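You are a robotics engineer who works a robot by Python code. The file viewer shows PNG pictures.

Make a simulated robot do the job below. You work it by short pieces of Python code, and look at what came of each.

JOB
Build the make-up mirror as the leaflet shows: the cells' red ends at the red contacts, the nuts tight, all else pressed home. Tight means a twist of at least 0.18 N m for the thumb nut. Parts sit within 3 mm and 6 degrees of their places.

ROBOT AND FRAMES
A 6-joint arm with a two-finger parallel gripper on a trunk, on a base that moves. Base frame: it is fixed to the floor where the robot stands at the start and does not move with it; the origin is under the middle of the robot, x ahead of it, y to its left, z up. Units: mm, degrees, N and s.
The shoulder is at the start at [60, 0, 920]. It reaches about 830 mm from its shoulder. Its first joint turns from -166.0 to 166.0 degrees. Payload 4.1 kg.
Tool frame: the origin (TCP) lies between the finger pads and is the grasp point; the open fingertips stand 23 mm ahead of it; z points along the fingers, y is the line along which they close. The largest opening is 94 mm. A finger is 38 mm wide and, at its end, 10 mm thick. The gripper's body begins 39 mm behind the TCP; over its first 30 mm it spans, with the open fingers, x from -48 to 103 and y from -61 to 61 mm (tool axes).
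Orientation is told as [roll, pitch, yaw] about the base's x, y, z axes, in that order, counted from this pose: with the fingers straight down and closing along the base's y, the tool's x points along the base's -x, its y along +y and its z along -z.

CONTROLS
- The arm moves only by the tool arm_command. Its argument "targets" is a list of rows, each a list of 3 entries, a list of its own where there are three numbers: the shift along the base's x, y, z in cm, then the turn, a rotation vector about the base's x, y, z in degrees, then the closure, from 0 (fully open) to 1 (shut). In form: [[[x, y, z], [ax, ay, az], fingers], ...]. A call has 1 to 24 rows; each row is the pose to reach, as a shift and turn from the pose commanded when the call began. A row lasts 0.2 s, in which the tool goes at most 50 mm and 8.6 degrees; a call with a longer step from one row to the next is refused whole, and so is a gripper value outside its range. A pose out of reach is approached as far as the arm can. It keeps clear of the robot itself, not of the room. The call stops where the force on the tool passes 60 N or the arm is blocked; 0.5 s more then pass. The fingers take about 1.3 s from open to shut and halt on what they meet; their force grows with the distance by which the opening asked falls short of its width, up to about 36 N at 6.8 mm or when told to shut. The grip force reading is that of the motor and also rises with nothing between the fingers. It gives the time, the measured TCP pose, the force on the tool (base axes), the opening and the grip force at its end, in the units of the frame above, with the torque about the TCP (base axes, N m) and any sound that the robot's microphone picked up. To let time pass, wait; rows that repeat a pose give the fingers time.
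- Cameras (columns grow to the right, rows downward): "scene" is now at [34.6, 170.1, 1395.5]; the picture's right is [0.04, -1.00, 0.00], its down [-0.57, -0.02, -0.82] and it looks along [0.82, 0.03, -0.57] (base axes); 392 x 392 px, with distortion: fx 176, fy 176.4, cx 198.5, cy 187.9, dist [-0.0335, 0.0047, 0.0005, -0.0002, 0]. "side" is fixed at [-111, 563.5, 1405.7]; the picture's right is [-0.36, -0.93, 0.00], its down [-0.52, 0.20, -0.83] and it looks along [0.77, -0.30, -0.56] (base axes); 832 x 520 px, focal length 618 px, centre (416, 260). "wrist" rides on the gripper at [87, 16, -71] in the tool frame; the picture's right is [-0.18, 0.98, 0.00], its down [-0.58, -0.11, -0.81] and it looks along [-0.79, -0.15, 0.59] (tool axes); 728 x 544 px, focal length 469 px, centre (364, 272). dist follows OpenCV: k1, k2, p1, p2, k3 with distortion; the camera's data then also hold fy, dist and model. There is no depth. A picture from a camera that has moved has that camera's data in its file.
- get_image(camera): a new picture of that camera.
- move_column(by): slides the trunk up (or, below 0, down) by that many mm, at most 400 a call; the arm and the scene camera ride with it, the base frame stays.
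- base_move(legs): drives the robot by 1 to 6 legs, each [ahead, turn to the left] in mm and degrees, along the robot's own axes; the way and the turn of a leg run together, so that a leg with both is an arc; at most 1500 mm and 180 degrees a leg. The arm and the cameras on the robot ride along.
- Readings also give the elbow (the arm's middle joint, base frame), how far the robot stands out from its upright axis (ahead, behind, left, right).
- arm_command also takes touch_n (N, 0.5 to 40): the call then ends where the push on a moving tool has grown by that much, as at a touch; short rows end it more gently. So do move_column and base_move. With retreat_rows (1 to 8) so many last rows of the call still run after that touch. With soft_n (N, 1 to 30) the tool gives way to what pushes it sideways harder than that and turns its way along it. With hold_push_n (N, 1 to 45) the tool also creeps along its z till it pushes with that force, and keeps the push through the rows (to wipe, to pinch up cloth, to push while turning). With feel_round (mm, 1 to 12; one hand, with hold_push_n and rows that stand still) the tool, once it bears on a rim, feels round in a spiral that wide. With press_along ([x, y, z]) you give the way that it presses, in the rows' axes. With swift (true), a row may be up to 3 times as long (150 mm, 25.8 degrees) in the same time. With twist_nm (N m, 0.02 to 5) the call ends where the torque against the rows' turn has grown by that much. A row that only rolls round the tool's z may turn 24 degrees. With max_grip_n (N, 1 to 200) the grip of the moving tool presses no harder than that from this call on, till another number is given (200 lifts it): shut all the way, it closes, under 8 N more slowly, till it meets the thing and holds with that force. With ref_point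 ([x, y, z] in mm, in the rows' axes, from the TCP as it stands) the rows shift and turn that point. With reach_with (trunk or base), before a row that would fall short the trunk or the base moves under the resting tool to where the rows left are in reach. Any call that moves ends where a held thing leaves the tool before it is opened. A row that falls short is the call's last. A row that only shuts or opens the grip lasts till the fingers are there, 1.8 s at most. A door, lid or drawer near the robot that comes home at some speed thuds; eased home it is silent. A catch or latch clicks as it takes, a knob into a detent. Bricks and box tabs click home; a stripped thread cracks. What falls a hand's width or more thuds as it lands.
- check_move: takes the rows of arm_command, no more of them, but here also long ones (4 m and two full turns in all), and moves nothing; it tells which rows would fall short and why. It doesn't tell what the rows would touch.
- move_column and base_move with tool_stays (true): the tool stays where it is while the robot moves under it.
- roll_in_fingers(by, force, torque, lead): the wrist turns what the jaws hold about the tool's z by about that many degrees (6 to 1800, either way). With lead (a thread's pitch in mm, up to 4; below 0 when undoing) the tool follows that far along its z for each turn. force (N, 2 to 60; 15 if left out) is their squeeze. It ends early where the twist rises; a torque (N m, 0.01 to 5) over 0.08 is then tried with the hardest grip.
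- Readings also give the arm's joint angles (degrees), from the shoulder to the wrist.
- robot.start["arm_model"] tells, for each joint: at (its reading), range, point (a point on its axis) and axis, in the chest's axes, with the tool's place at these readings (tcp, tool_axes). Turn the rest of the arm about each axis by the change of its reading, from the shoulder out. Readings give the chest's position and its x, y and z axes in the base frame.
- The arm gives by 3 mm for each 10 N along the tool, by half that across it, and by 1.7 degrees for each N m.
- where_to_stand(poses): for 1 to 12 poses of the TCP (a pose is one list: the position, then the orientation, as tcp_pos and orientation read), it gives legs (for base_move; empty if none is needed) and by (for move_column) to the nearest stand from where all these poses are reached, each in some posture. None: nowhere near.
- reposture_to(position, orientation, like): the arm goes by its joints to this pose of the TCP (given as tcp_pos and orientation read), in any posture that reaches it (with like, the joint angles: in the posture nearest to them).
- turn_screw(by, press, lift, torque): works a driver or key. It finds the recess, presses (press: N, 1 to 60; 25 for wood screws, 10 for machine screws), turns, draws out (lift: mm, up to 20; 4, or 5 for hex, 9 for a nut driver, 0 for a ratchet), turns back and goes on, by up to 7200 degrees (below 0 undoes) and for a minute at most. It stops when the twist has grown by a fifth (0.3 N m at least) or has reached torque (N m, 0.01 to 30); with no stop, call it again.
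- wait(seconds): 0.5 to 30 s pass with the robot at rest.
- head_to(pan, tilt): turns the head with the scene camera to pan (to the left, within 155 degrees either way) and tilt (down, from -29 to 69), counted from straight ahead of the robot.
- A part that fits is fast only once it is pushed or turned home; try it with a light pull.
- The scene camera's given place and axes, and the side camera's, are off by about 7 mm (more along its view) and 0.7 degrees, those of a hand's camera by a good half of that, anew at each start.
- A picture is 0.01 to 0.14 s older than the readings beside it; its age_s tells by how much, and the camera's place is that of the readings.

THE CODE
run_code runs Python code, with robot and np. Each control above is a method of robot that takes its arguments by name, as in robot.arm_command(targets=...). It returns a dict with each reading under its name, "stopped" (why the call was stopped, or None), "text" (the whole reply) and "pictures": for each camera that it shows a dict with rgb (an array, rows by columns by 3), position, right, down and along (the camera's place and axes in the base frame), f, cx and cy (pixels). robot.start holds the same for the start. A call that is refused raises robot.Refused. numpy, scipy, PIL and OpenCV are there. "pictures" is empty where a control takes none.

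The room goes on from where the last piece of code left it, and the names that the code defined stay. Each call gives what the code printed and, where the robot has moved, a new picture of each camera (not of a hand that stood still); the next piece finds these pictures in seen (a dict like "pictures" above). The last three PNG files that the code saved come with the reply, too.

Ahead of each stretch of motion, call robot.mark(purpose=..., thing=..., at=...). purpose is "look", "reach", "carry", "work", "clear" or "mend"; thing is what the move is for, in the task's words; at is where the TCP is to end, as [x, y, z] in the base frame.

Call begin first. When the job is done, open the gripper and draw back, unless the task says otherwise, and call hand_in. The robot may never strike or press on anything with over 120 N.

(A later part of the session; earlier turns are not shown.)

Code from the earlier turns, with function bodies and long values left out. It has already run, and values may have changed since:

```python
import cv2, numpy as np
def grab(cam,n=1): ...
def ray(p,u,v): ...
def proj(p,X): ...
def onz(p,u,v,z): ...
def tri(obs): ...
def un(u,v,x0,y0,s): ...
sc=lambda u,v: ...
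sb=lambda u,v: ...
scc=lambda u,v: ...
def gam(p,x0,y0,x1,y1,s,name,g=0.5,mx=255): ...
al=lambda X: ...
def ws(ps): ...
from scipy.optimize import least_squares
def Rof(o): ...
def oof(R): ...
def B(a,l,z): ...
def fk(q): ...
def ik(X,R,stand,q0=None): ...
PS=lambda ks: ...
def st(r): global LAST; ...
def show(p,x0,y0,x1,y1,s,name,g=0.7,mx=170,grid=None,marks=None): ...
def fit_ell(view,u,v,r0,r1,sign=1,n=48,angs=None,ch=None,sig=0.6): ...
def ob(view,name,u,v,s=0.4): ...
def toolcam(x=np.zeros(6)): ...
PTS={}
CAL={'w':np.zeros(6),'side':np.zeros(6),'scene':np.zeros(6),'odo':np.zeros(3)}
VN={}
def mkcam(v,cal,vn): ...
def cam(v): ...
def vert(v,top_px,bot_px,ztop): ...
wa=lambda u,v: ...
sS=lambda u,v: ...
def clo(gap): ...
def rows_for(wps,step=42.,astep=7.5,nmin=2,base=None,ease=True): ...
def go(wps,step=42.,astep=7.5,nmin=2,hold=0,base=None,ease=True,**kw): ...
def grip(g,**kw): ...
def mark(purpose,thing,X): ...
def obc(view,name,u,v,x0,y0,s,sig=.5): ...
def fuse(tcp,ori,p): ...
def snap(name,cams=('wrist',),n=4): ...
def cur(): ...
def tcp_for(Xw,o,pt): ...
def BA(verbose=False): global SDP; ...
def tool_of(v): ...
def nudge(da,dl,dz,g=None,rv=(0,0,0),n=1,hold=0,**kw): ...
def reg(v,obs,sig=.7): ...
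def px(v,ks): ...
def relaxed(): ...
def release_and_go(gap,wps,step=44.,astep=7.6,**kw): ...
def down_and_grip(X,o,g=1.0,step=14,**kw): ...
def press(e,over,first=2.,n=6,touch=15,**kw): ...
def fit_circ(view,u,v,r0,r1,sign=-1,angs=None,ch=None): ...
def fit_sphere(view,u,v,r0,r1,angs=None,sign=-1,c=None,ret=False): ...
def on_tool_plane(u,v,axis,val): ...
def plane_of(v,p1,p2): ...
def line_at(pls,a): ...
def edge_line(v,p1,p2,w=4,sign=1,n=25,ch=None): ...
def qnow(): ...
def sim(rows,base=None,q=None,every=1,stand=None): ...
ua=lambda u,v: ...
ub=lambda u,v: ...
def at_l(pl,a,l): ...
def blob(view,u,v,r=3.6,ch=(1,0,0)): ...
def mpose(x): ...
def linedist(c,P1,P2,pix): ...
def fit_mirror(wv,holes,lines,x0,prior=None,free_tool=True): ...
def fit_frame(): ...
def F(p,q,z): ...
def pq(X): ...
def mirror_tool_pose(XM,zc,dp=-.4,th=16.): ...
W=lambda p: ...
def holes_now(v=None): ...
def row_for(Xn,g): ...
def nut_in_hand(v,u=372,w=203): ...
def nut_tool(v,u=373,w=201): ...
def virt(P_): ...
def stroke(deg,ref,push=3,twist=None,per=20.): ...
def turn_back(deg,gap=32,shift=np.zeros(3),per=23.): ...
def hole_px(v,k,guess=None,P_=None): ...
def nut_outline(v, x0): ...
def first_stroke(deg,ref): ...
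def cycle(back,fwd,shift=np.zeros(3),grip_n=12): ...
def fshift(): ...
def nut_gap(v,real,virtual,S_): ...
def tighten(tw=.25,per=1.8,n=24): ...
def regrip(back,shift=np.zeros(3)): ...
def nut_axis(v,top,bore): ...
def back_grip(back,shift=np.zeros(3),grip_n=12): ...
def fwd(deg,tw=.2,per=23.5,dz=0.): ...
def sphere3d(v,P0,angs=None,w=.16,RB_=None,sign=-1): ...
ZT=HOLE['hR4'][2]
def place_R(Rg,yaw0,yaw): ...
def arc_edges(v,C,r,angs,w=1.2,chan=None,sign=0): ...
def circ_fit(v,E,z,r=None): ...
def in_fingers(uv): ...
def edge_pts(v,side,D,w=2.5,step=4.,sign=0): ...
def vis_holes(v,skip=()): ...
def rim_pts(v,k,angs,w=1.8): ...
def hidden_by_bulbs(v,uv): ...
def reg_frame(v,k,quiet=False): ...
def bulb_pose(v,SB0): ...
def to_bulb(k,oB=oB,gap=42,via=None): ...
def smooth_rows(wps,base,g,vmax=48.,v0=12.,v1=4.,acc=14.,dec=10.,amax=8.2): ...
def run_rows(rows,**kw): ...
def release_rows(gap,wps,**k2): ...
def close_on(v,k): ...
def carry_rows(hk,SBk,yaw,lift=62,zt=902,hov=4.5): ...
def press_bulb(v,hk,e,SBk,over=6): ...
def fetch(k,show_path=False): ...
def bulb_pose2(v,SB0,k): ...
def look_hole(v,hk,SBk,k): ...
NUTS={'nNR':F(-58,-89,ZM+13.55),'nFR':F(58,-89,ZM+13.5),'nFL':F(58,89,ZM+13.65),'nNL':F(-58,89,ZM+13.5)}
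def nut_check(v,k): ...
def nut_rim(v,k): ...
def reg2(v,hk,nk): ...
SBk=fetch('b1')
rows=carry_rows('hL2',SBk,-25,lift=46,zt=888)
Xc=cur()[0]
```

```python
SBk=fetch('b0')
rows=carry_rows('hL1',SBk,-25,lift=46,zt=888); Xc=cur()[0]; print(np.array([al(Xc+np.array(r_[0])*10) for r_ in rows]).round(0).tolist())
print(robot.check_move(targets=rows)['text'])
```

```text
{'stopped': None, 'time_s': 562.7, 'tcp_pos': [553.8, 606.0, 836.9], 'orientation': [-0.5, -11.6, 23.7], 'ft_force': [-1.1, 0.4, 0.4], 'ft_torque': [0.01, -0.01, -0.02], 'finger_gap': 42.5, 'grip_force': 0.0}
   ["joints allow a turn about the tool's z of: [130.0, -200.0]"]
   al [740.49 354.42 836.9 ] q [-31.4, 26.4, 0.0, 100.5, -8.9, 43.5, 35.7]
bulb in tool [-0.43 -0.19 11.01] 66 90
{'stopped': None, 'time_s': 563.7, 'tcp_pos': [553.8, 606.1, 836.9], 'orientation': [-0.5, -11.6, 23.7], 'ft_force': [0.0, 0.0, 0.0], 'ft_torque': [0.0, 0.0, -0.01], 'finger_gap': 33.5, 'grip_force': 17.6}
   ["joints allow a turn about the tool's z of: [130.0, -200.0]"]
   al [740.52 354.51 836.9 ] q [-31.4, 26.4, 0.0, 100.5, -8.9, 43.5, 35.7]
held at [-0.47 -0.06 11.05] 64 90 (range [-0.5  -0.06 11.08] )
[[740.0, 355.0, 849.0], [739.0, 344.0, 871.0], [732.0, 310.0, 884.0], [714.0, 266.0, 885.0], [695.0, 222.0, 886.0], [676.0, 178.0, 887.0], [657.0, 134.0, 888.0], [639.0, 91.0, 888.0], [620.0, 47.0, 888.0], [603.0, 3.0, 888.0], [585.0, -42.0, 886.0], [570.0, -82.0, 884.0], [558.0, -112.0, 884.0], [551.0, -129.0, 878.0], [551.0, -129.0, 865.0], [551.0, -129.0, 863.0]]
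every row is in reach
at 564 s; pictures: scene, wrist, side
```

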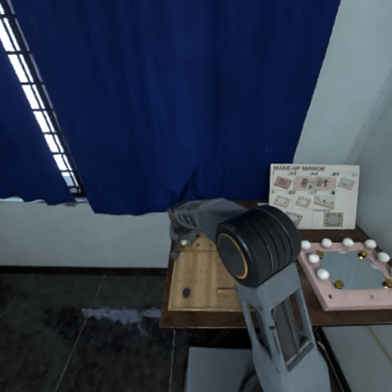

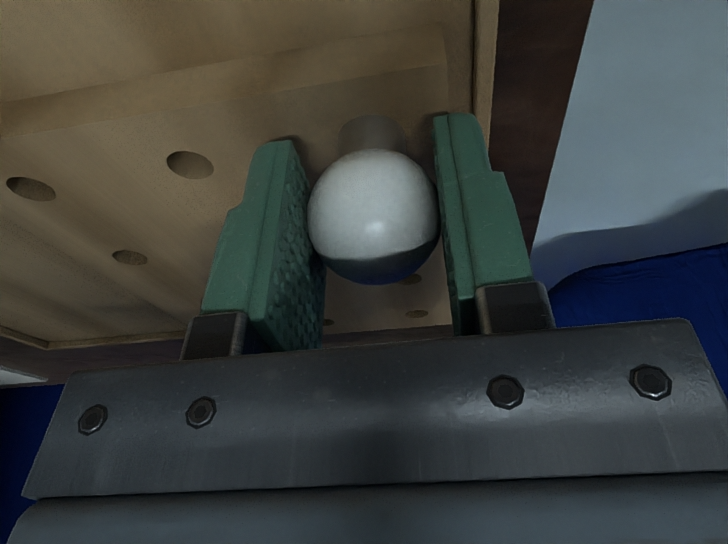

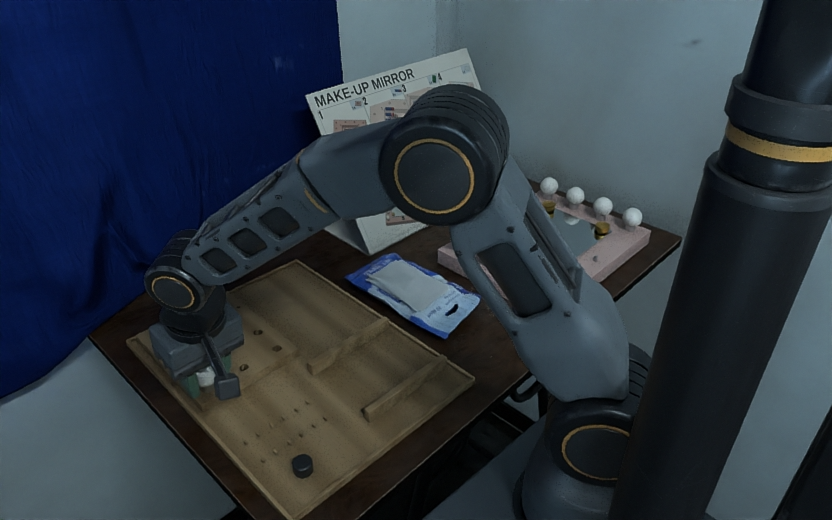

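```python
r=run_rows(rows+[rows[-1]])
e=look_hole('p0','hL1',SBk,'b0')
```

```text
{'stopped': None, 'time_s': 567.3, 'tcp_pos': [560.5, 85.6, 862.0], 'orientation': [-0.4, -11.8, -24.8], 'ft_force': [0.3, 0.5, 0.1], 'ft_torque': [0.03, -0.01, 0.0], 'finger_gap': 33.5, 'grip_force': 17.5}
   ["joints allow a turn about the tool's z of: [170.0, -170.0]"]
   al [ 551.75 -130.6   862.  ] q [44.9, -0.5, 0.0, 132.4, -1.4, 36.4, 2.9]
reg p0 [ 0.4   0.17 -1.05  0.04 -0.01 -0.07] sd [0.14 0.1  0.17] {'hL1': (39, 41), 'L': (25, 25), 'N': (33, 33)}
ranges [121.9 121.6 122.9] sphere in tool [-0.26 -0.   10.91] 55 90 tip-centre [  0.04   0.14 -36.4 ] 29 35
tip err [-0.24  0.82 -2.78] centre err [-0.2   0.97]
at 567 s; pictures: scene, wrist, side, a.png
```

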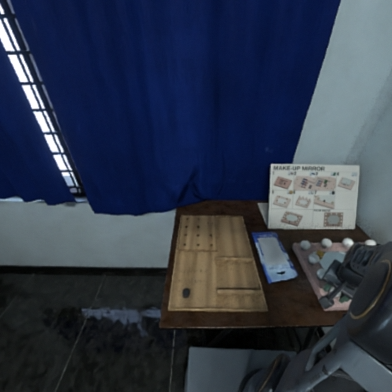

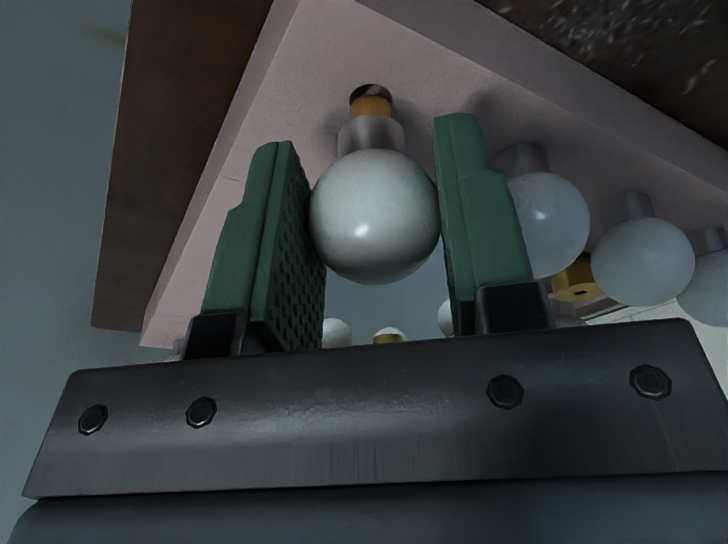

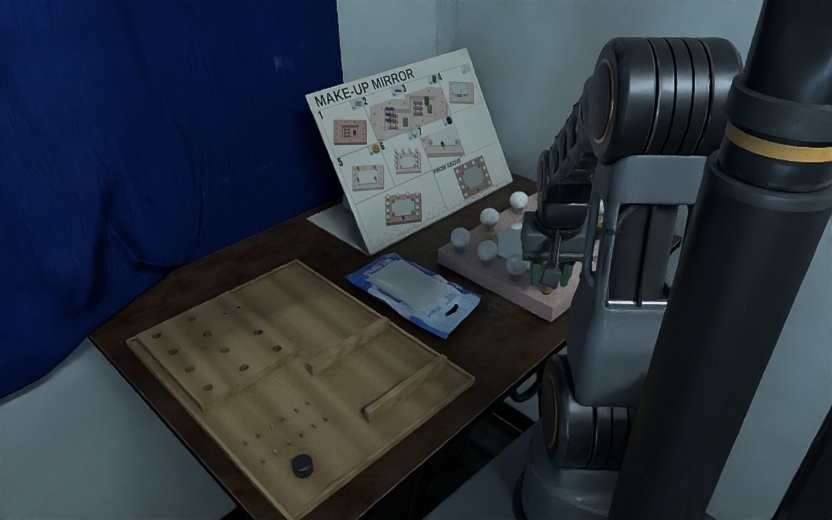

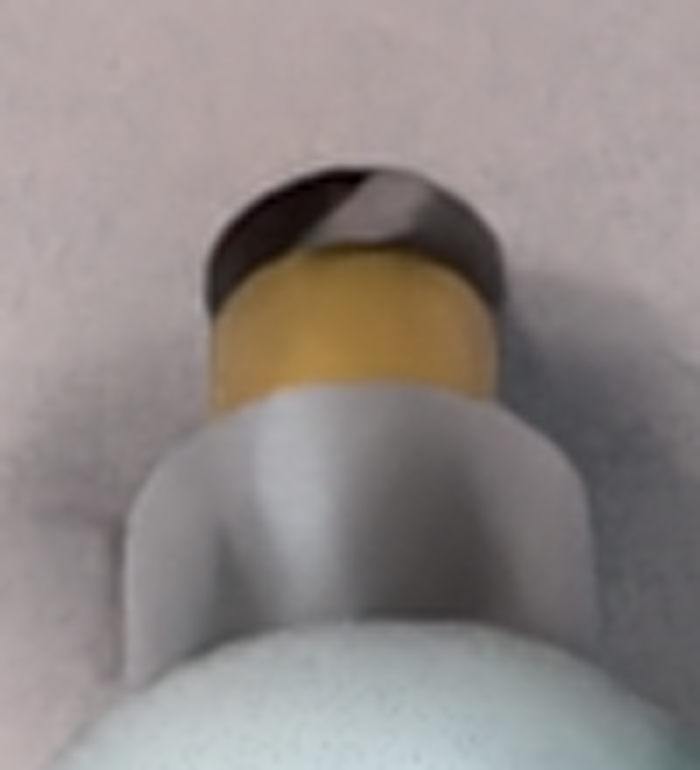

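```python
ok=press_bulb('q0','hL1',np.array([-.2,.7,-3.2]),SBk)
snap('kn',['side','scene'],6)
show('kn_side',230,385,350,495,8,'b.png',g=.6)
show('kn_side',400,100,500,210,9,'c.png',g=.8)
```

```text
{'stopped': None, 'time_s': 568.9, 'tcp_pos': [559.6, 86.5, 847.1], 'orientation': [-0.6, -12.1, -24.9], 'ft_force': [-0.9, -2.3, 10.7], 'ft_torque': [-0.08, -0.01, 0.0], 'finger_gap': 33.5, 'grip_force': 17.4}
   ["joints allow a turn about the tool's z of: [170.0, -170.0]", 'heard: snap']
   al [ 551.26 -129.43  847.1 ] q [44.7, 1.1, 0.0, 133.6, -1.8, 33.3, 3.5]
snap centre rel hole [-0.29 -0.46 26.22]
at 569 s; pictures: scene, wrist, side, a.png, b.png, c.png
```

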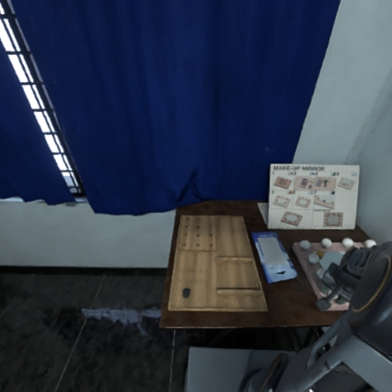

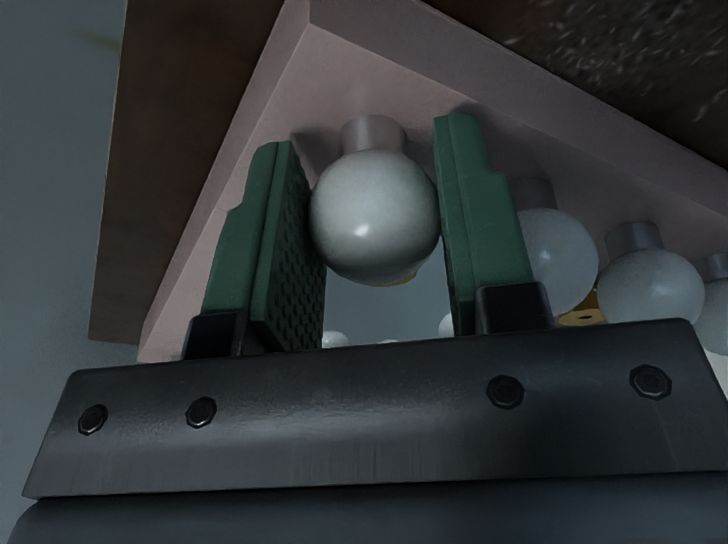

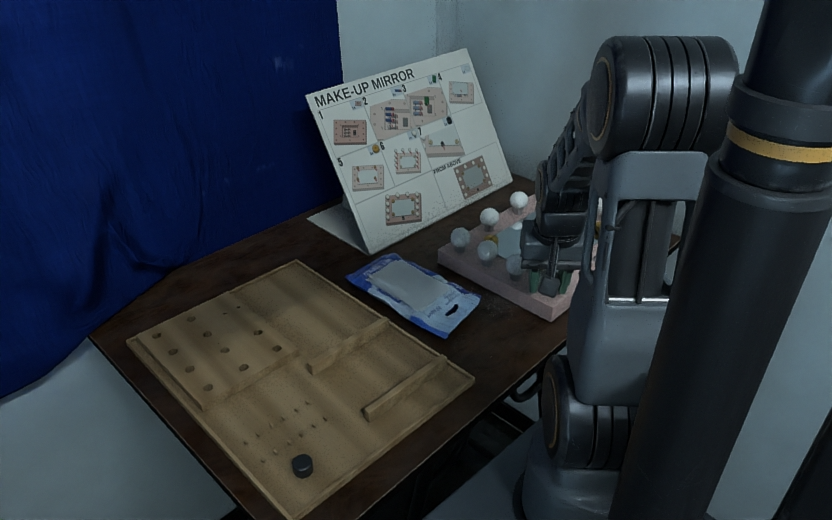

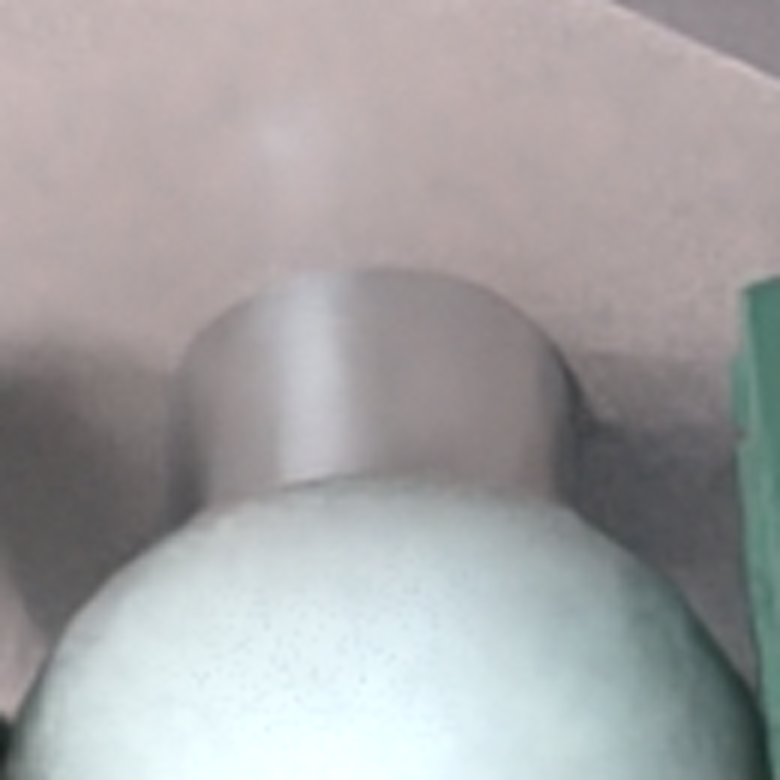

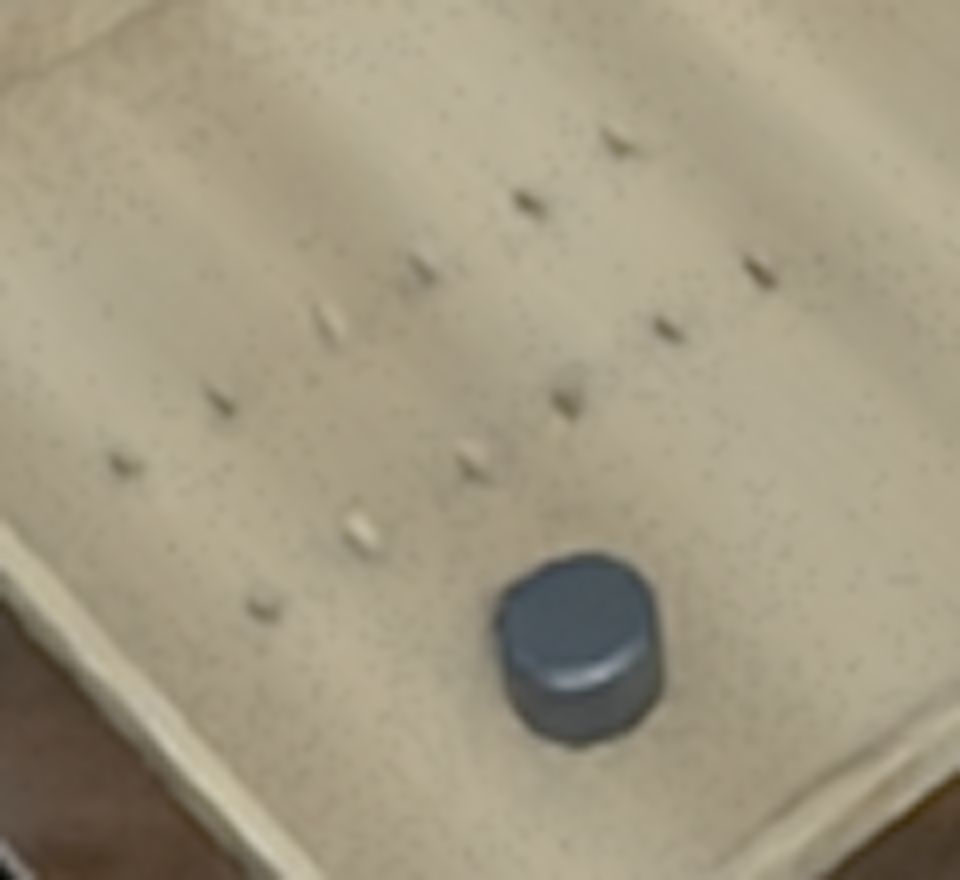

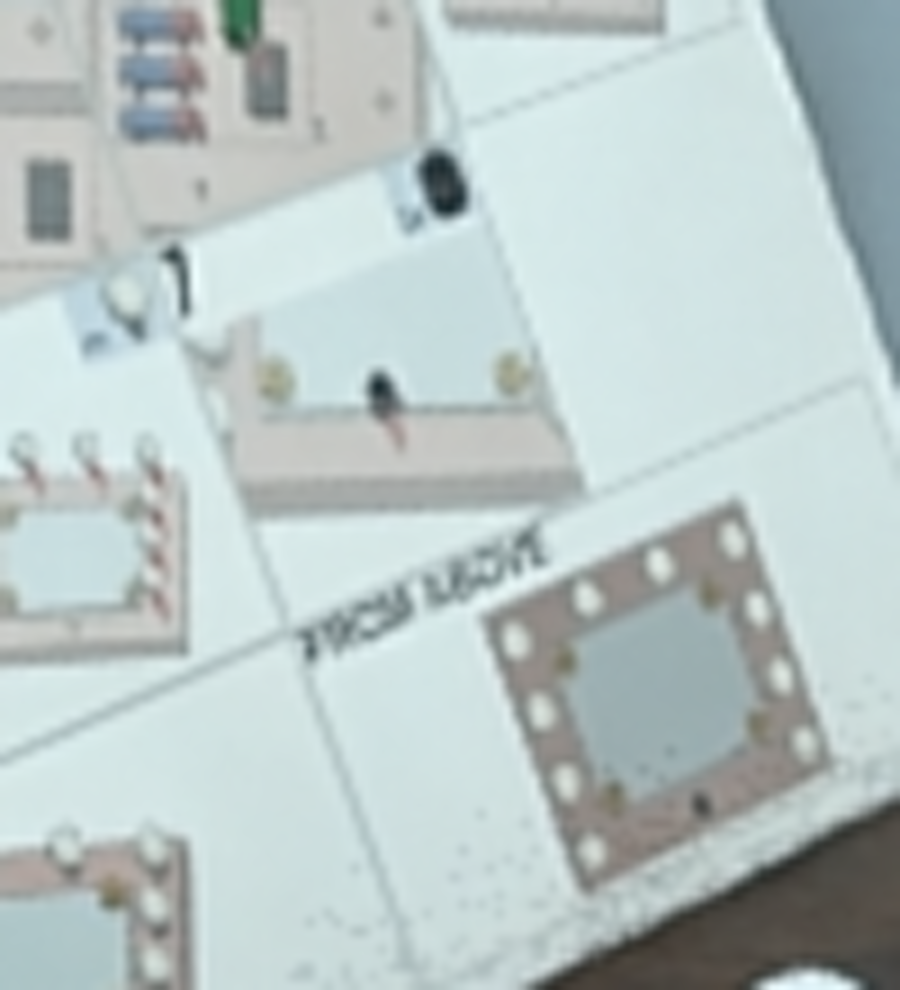

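```python
c=cam('kn_side')
top=np.array([577/8+230-.5,620/8+385-.5]); bot=np.array([585/8+230-.5,745/8+385-.5])
for z in(800,802,804): print(z,al(onz(c,*top,z)))
print('front bottom',al(onz(c,*bot,785.5)))
print('width',np.linalg.norm(onz(c,497/8+230,625/8+385,802)-onz(c,658/8+230,610/8+385,802)))
print('knob' in PTS, al(PTS['shaft']),pq(PTS['shaft']))
show('p5',580,225,670,295,11,'a.png',g=.7); show('p1',60,235,125,290,14,'b.png',g=.8); show('s4e',535,265,600,325,14,'c.png',g=.8)
```

```text
800 [555.92 331.37 800.  ]
802 [554.47 332.11 802.  ]
804 [553.01 332.85 804.  ]
front bottom [547.21 337.81 785.5 ]
width 23.29170641097547
False [ 551.34 -265.81  820.51] [-97.69   0.5  820.51]
at 569 s; pictures: a.png, b.png, c.png
```

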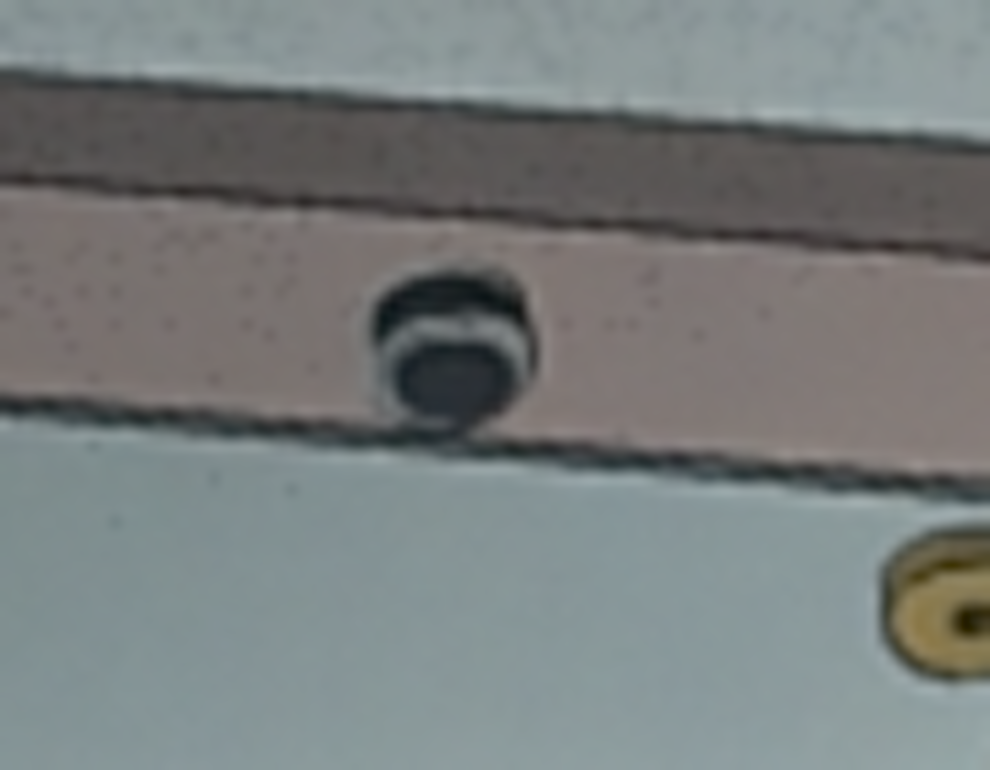

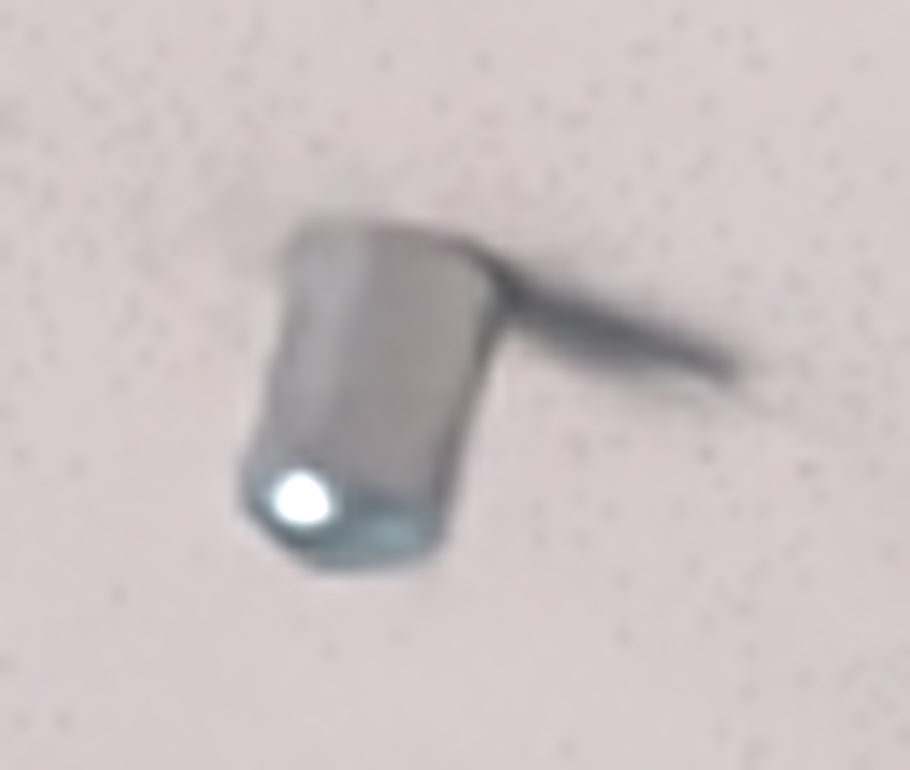

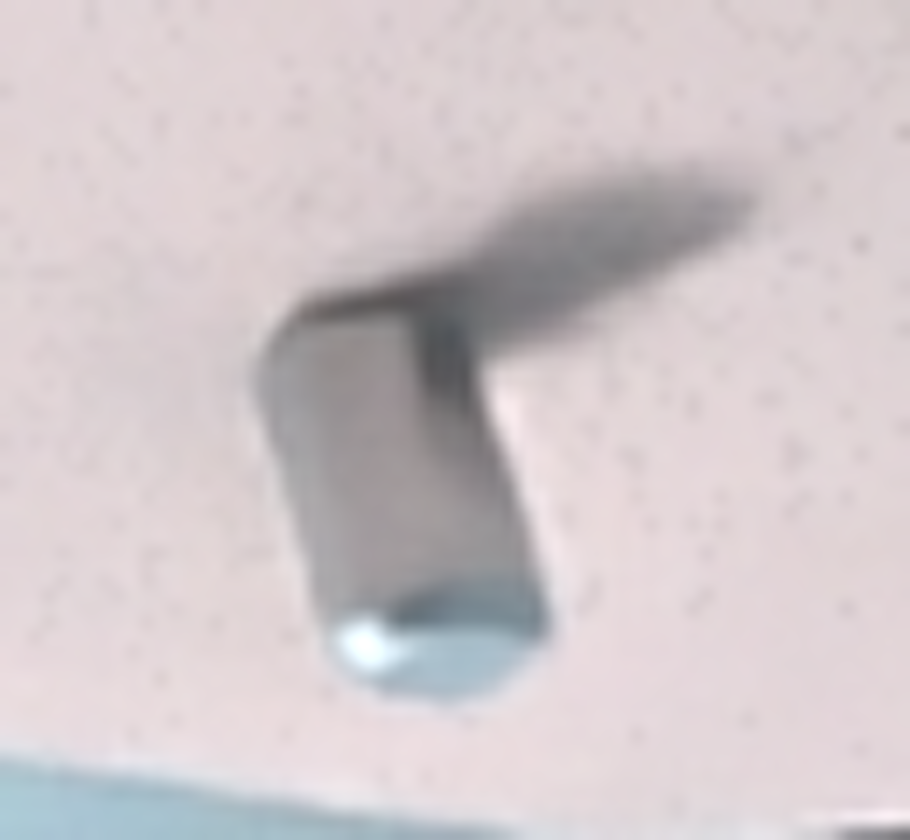

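```python
KN=B(557,332,798.5); oK=[0,0,24]
X,R=cur(); a0=al(X)
Xh=np.r_[KN[:2],840]
mark('reach','knob',np.r_[KN[:2],811.5])
wps=[(X+[0,0,26],None,None),(B(a0[0]+4,a0[1]+14,892),[0,-11,-22],None),(B(612,100,893),[0,-4,2],None),(B(572,292,876),[0,0,22],None),(Xh+[0,0,14],oK,None),(Xh,oK,None)]
rows=release_rows(42,wps)
for i in range(6,len(rows)): rows[i][2]=clo(42+(36-42)*min(1,(i-5)/4))
Xc=relaxed()[0]; print(np.array([al(Xc+np.array(r_[0])*10) for r_ in rows]).round(0).tolist())
ck=robot.check_move(targets=rows)['text']; print(ck); assert 'every row' in ck
r=run_rows(rows)
snap('hk',['wrist'],4); show('hk',300,60,440,200,7,'a.png',g=.55); print(proj(cam('hk'),KN))
```

```text
[[551.0, -130.0, 847.0], [551.0, -130.0, 847.0], [551.0, -130.0, 858.0], [552.0, -127.0, 882.0], [561.0, -96.0, 892.0], [573.0, -53.0, 893.0], [586.0, -11.0, 893.0], [597.0, 32.0, 893.0], [607.0, 75.0, 893.0], [614.0, 119.0, 893.0], [610.0, 163.0, 891.0], [600.0, 206.0, 888.0], [586.0, 248.0, 883.0], [574.0, 286.0, 877.0], [564.0, 315.0, 869.0], [557.0, 332.0, 857.0], [557.0, 332.0, 844.0], [557.0, 332.0, 840.0]]
every row is in reach
{'stopped': None, 'time_s': 573.4, 'tcp_pos': [391.6, 516.7, 838.5], 'orientation': [0.2, 0.3, 23.6], 'ft_force': [0.2, 0.1, -0.3], 'ft_torque': [-0.01, -0.01, -0.02], 'finger_gap': 36.5, 'grip_force': 0.0}
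   ["joints allow a turn about the tool's z of: [130.0, -210.0]"]
   al [556.64 332.38 838.5 ] q [-41.4, 5.2, 0.0, 129.8, 0.6, 45.1, 39.2]
[[372.01 148.06]]
at 573 s; pictures: scene, wrist, side, a.png
```

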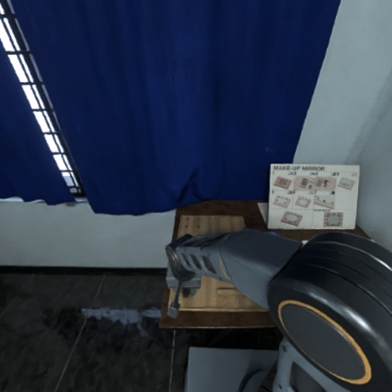

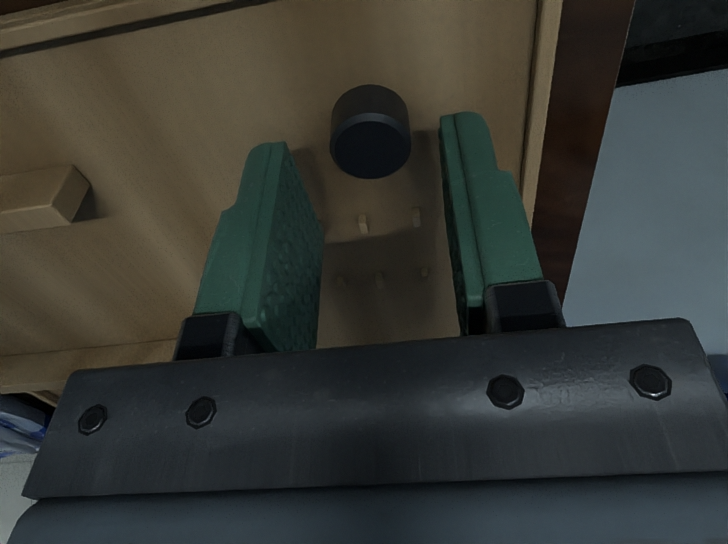

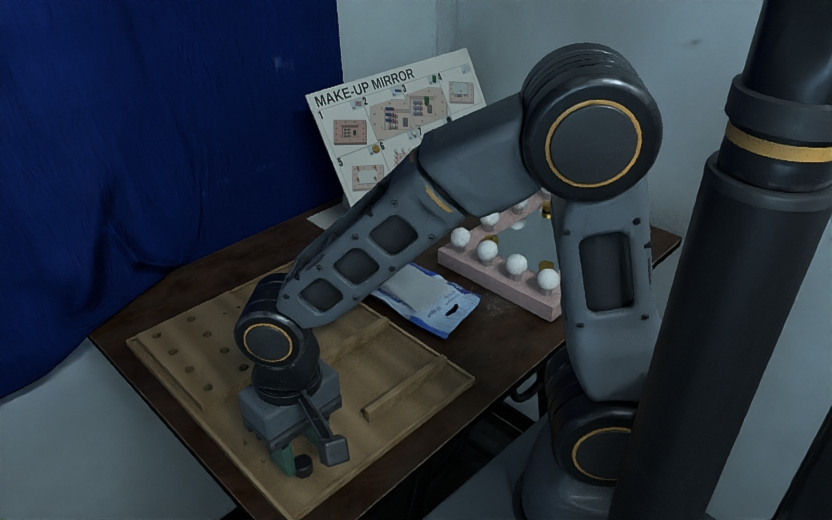

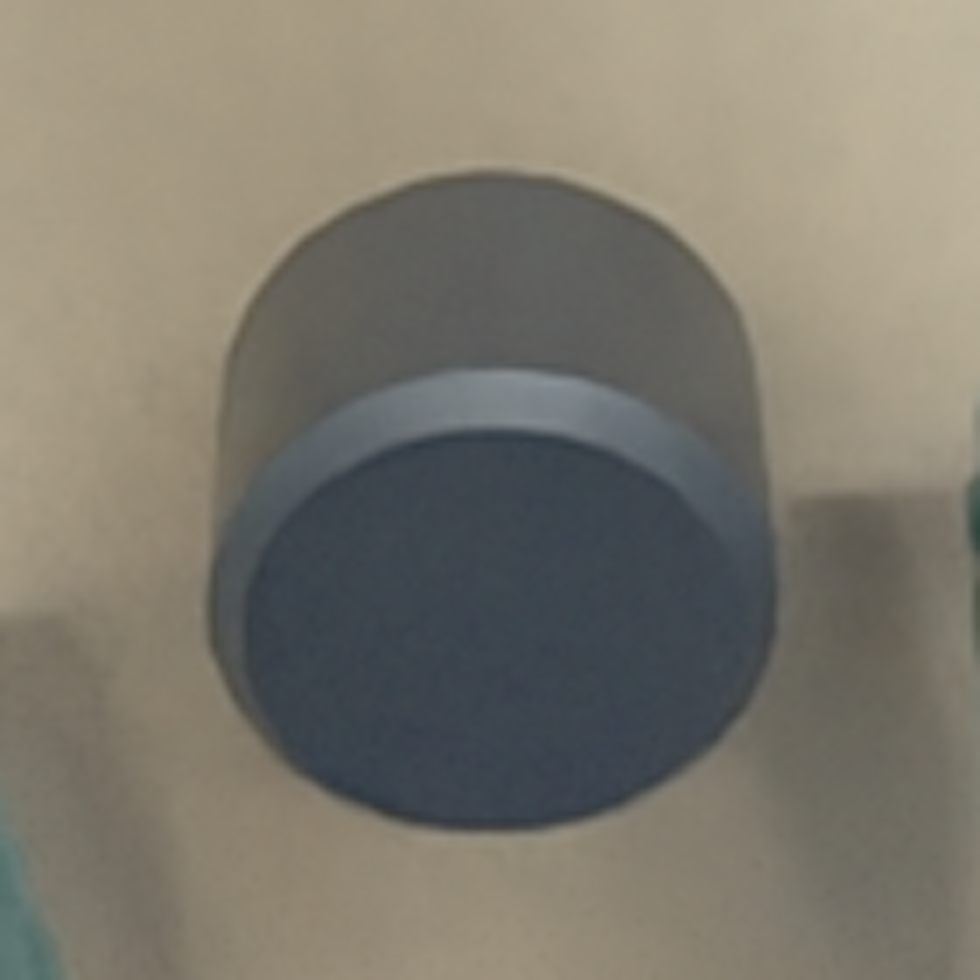

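```python
v='hk'; c=cam(v); X,R=tool_of(v)
C0=onz(c,370.3,84,785.5); d=(C0-c['position'])*[1,1,0]; d/=np.linalg.norm(d); C=C0+d*11.8
Eb=arc_edges(v,C,11.8,np.arange(-80,81,4),w=2.,sign=1); sb=circ_fit(v,Eb,785.5); print('base',al(sb[0]),sb[1:])
Cb=sb[0]; Rk=sb[1]
# heights from the near points
for name,uv,r_ in(('shoulder',(370.5,368/7+60-.5),Rk),):
    o,dd=ray(c,*uv); t=(np.linalg.norm((Cb-o)[:2])-r_)/np.linalg.norm(dd[:2]); print(name,(o+t*dd)[2]-785.5)
for z in(798,799,800,801):
    Ct=np.r_[Cb[:2],z]; Et=arc_edges(v,Ct,Rk-1.5,np.r_[-70:71:5,140:221:5],w=2.,sign=1); s=circ_fit(v,Et,z); print('top',z,al(s[0]-Ct)[:2].round(2),s[1:])
print('in tool',R.T@(Cb-X))
```

```text
base [556.13 331.5  785.5 ] (np.float64(11.957495775991331), 41, 41)
shoulder 13.685534654280218
top 798 [ 0.87 -0.12] (np.float64(9.53248833614102), 25, 46)
top 799 [ 1.58 -0.22] (np.float64(10.695402491877035), 39, 46)
top 800 [ 0.84 -0.16] (np.float64(10.655389008999245), 41, 46)
top 801 [ 0.05 -0.02] (np.float64(10.565853754498125), 42, 46)
in tool [-0.56 -1.06 53.01]
at 573 s; pictures: none, as the robot has not moved
```

```python
Xg=np.r_[Cb[:2],812.5]
r=down_and_grip(Xg,oK,1.0,step=14,max_grip_n=200)
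snap('gk',['wrist'],4); show('gk',300,110,450,260,6,'a.png',g=.55)
v='gk'; c=cam(v); X,R=tool_of(v)
Cg=np.r_[X[:2],785.5]
Eb=arc_edges(v,Cg,12,np.arange(-60,61,4),w=2.5,sign=1); sb=circ_fit(v,Eb,785.5,11.96); print('base in tool',R.T@(sb[0]-X),sb[1:])
Ct=np.r_[sb[0][:2],801]; Et=arc_edges(v,Ct,10.55,np.r_[-60:61:5,140:221:5],w=1.2,sign=1); s=circ_fit(v,Et,801); print('top in tool',R.T@(s[0]-X),s[1:])
```

```text
{'stopped': None, 'time_s': 574.9, 'tcp_pos': [391.9, 514.9, 811.7], 'orientation': [0.3, -0.2, 24.1], 'ft_force': [-0.3, 0.2, 0.2], 'ft_torque': [-0.03, -0.01, -0.03], 'finger_gap': 22.6, 'grip_force': 35.8}
   ['mean force: [0.22, 0.05, -0.07]', "joints allow a turn about the tool's z of: [130.0, -210.0]"]
   al [556.25 330.6  811.7 ] q [-41.4, 8.5, 0.0, 131.4, 0.2, 39.8, 39.1]
base in tool [ 0.3  -0.02 26.4 ] (11.96, 27, 31)
top in tool [ 0.42 -0.03 10.9 ] (np.float64(10.399946346310255), 34, 42)
at 575 s; pictures: scene, wrist, side, a.png
```

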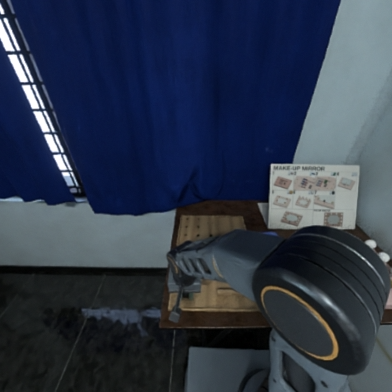

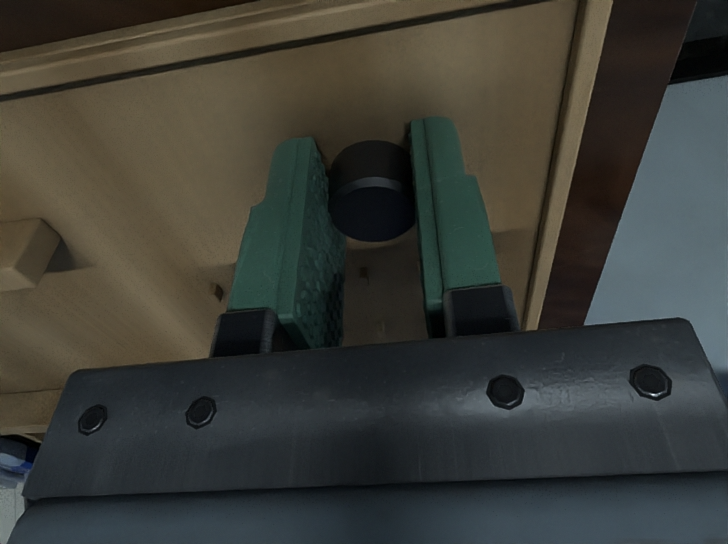

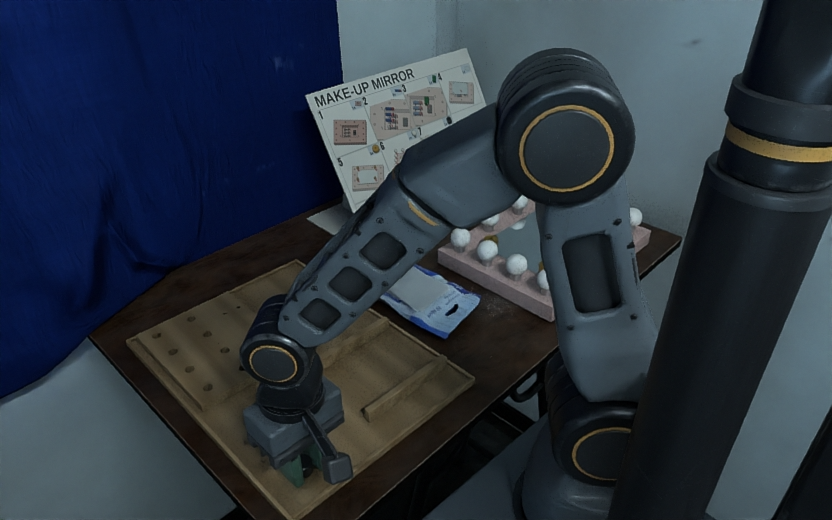

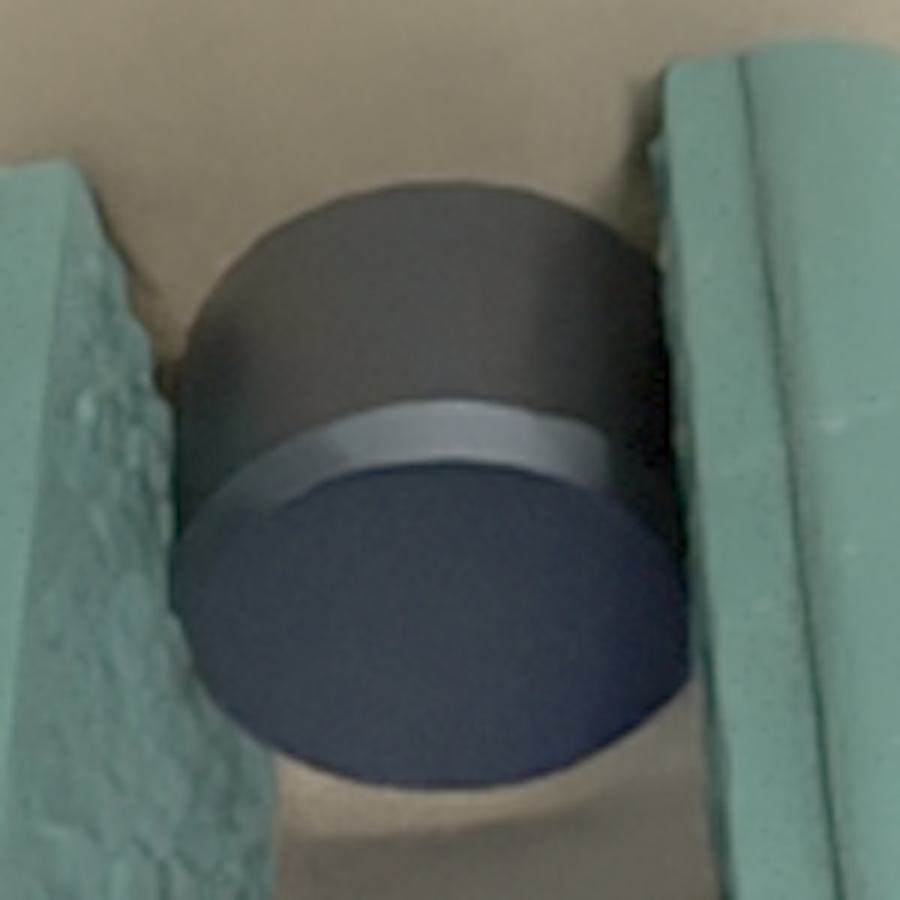

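```python
KB=np.array([.45,0,26.2]); SH=F(-97.85,.25,820.5)
Xg,Rg=cur(); Rp=place_R(Rg,0,.5)
Xh=tcp_for(SH+[0,0,7],Rp,KB); ah=al(Xh); ag=al(Xg)
mark('carry','knob',Xh-[0,0,16])
wps=[(Xg+[0,0,18],None,None),(Xg+B(6,-14,48),None,None),(B(612,100,890),None,None),(B(590,-110,900),None,None),(B(ah[0]+10,ah[1]+55,895),Rp,None),(Xh+[0,0,18],Rp,None),(Xh,Rp,None)]
rows=smooth_rows(wps,(Xg,Rg),1.,v1=3.); print(np.array([al(Xg+np.array(r_[0])*10) for r_ in rows]).round(0).tolist())
ck=robot.check_move(targets=rows)['text']; print(ck); assert 'every row' in ck
r=run_rows(rows+[rows[-1]])
snap('pk',['wrist'],4); show('pk',310,90,440,250,6,'a.png',g=.6); print(proj(cam('pk'),np.r_[SH[:2],ZT]))
```

```text
[[556.0, 331.0, 823.0], [558.0, 327.0, 847.0], [568.0, 299.0, 867.0], [582.0, 257.0, 876.0], [594.0, 214.0, 882.0], [604.0, 170.0, 885.0], [610.0, 125.0, 888.0], [612.0, 80.0, 891.0], [611.0, 35.0, 894.0], [607.0, -9.0, 897.0], [601.0, -54.0, 899.0], [593.0, -98.0, 900.0], [581.0, -142.0, 899.0], [568.0, -185.0, 897.0], [559.0, -224.0, 893.0], [554.0, -253.0, 884.0], [552.0, -266.0, 869.0], [552.0, -266.0, 857.0], [552.0, -266.0, 854.0]]
every row is in reach
{'stopped': None, 'time_s': 579.0, 'tcp_pos': [612.1, -39.3, 855.0], 'orientation': [0.2, 0.1, 24.6], 'ft_force': [-0.4, 1.0, -0.2], 'ft_torque': [-0.01, -0.02, 0.0], 'finger_gap': 22.6, 'grip_force': 35.9}
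   ["joints allow a turn about the tool's z of: [230.0, -110.0]"]
   al [ 552.81 -265.74  855.  ] q [57.4, 22.8, 0.0, 101.9, -0.1, 55.5, -60.1]
[[368.84 132.05]]
at 579 s; pictures: scene, wrist, side, a.png
```

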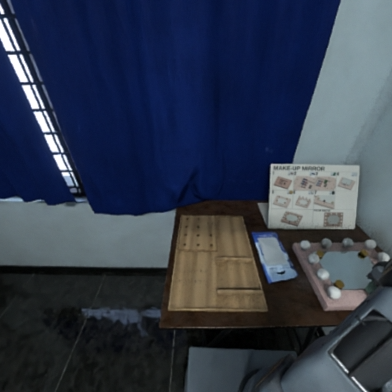

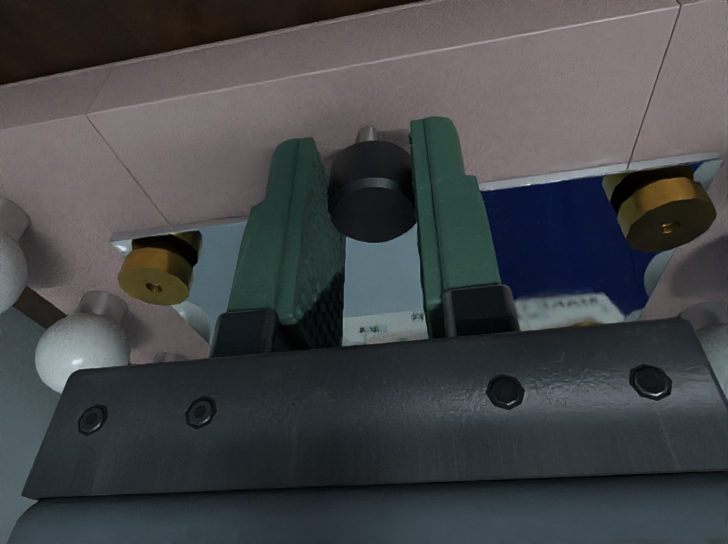

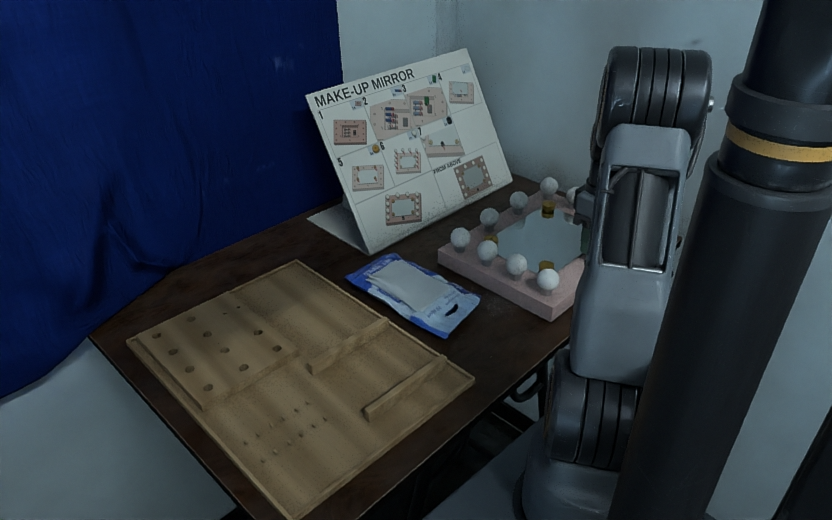

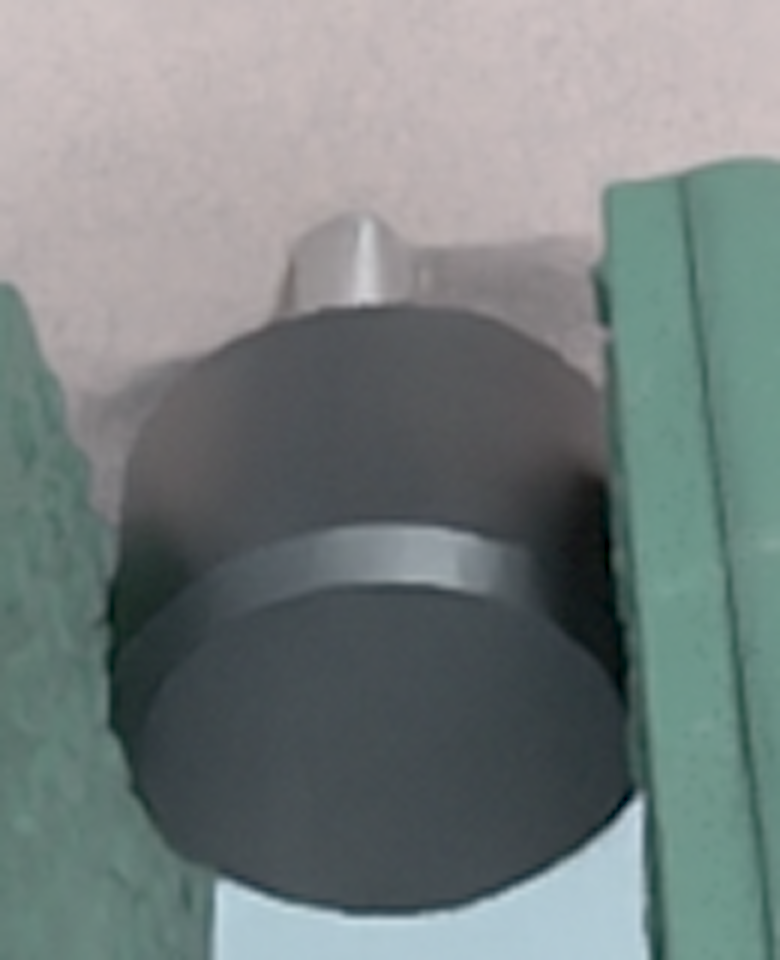

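```python
v='pk'; VN[v]=np.zeros(6)
for it in range(2):
    obs=[]
    for k in('nNL','nNR'):
        uv,E=nut_rim(v,k); obs.append((NUTS[k],uv))
    En=edge_pts(v,'N',120,w=2. if it==0 else 1.,sign=0)
    sig=np.array([1,1,1,.1,.1,.1])
    def f(x):
        c=mkcam(v,CAL,x); r1=np.concatenate([(proj(c,P)[0]-u)/.6 for P,u in obs]); r2=np.array([(abs(pq(onz(c,*e,ZT))[0])-120)/.3 for e in En])
        return np.r_[x/sig,r1,np.sign(r2)*np.sqrt(np.log1p(r2**2))*.5]
    s=least_squares(f,VN[v]); VN[v]=s.x; print(s.x.round(2),s.fun[6:10].round(1),len(En),np.abs(s.fun[10:]).mean().round(2),np.sqrt(np.diag(np.linalg.inv(s.jac.T@s.jac)))[:3].round(2))
LAST['fused']=tool_of(v); X,R=tool_of(v); c=cam(v)
near=onz(c,367.9,124.9,ZT); d=(near-c['position'])*[1,1,0]; d/=np.linalg.norm(d); Sb=near+2.95*d
print('shaft base',pq(Sb),'width',np.linalg.norm(onz(c,357.5,134,ZT)-onz(c,378.3,134,ZT)))
Cg=X+R@KB; Eb=arc_edges(v,Cg,12,np.arange(-60,61,4),w=1.5,sign=1); sb=circ_fit(v,Eb,Cg[2],11.96); print('base in tool',R.T@(sb[0]-X),sb[1:])
Ct=Cg+[0,0,15.5]; Et=arc_edges(v,Ct,10.55,np.r_[-60:61:5,140:221:5],w=1.2,sign=1); s=circ_fit(v,Et,Ct[2]); print('top in tool',R.T@(s[0]-X),s[1:])
print('err (seen)',al(Sb-sb[0]),'err (model)',al(SH-sb[0]))
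show(v,345,112,395,150,18,'a.png',g=.8,marks=[tuple(u) for u in proj(c,np.r_[SH[:2],ZT]+3*np.array([[np.cos(a),np.sin(a),0] for a in np.linspace(0,6.28,24)]))])
c1=cam('p1'); show('p1',65,240,115,285,18,'b.png',g=.8,marks=[tuple(u) for z in(ZT,820.5) for u in proj(c1,np.r_[SH[:2],z]+3*np.array([[np.cos(a),np.sin(a),0] for a in np.linspace(0,6.28,24)]))])
```

```text
nNL off [-0.17 -0.42  0.  ] 16
nNR off [ 0.97 -0.38  0.  ] 23
[-0.43 -0.06  0.06  0.08  0.04 -0.03] [ 0.2  1.  -0.2 -1.1] 38 0.17 [0.15 0.21 0.21]
nNL off [-0.41 -0.17  0.  ] 14
nNR off [ 0.36 -0.16  0.  ] 23
[-0.45 -0.08  0.1   0.09  0.04 -0.03] [ 0.1  1.2  0.  -1. ] 42 0.2 [0.15 0.21 0.21]
shaft base [-97.83   0.09 810.87] width 6.227163601754755
base in tool [ 0.31 -0.03 26.2 ] (11.96, 23, 31)
top in tool [ 0.43 -0.07 10.7 ] (np.float64(10.345194673459039), 31, 42)
err (seen) [ -0.51  -1.24 -18.13] err (model) [-0.53 -1.09 -8.5 ]
at 579 s; pictures: a.png, b.png
```

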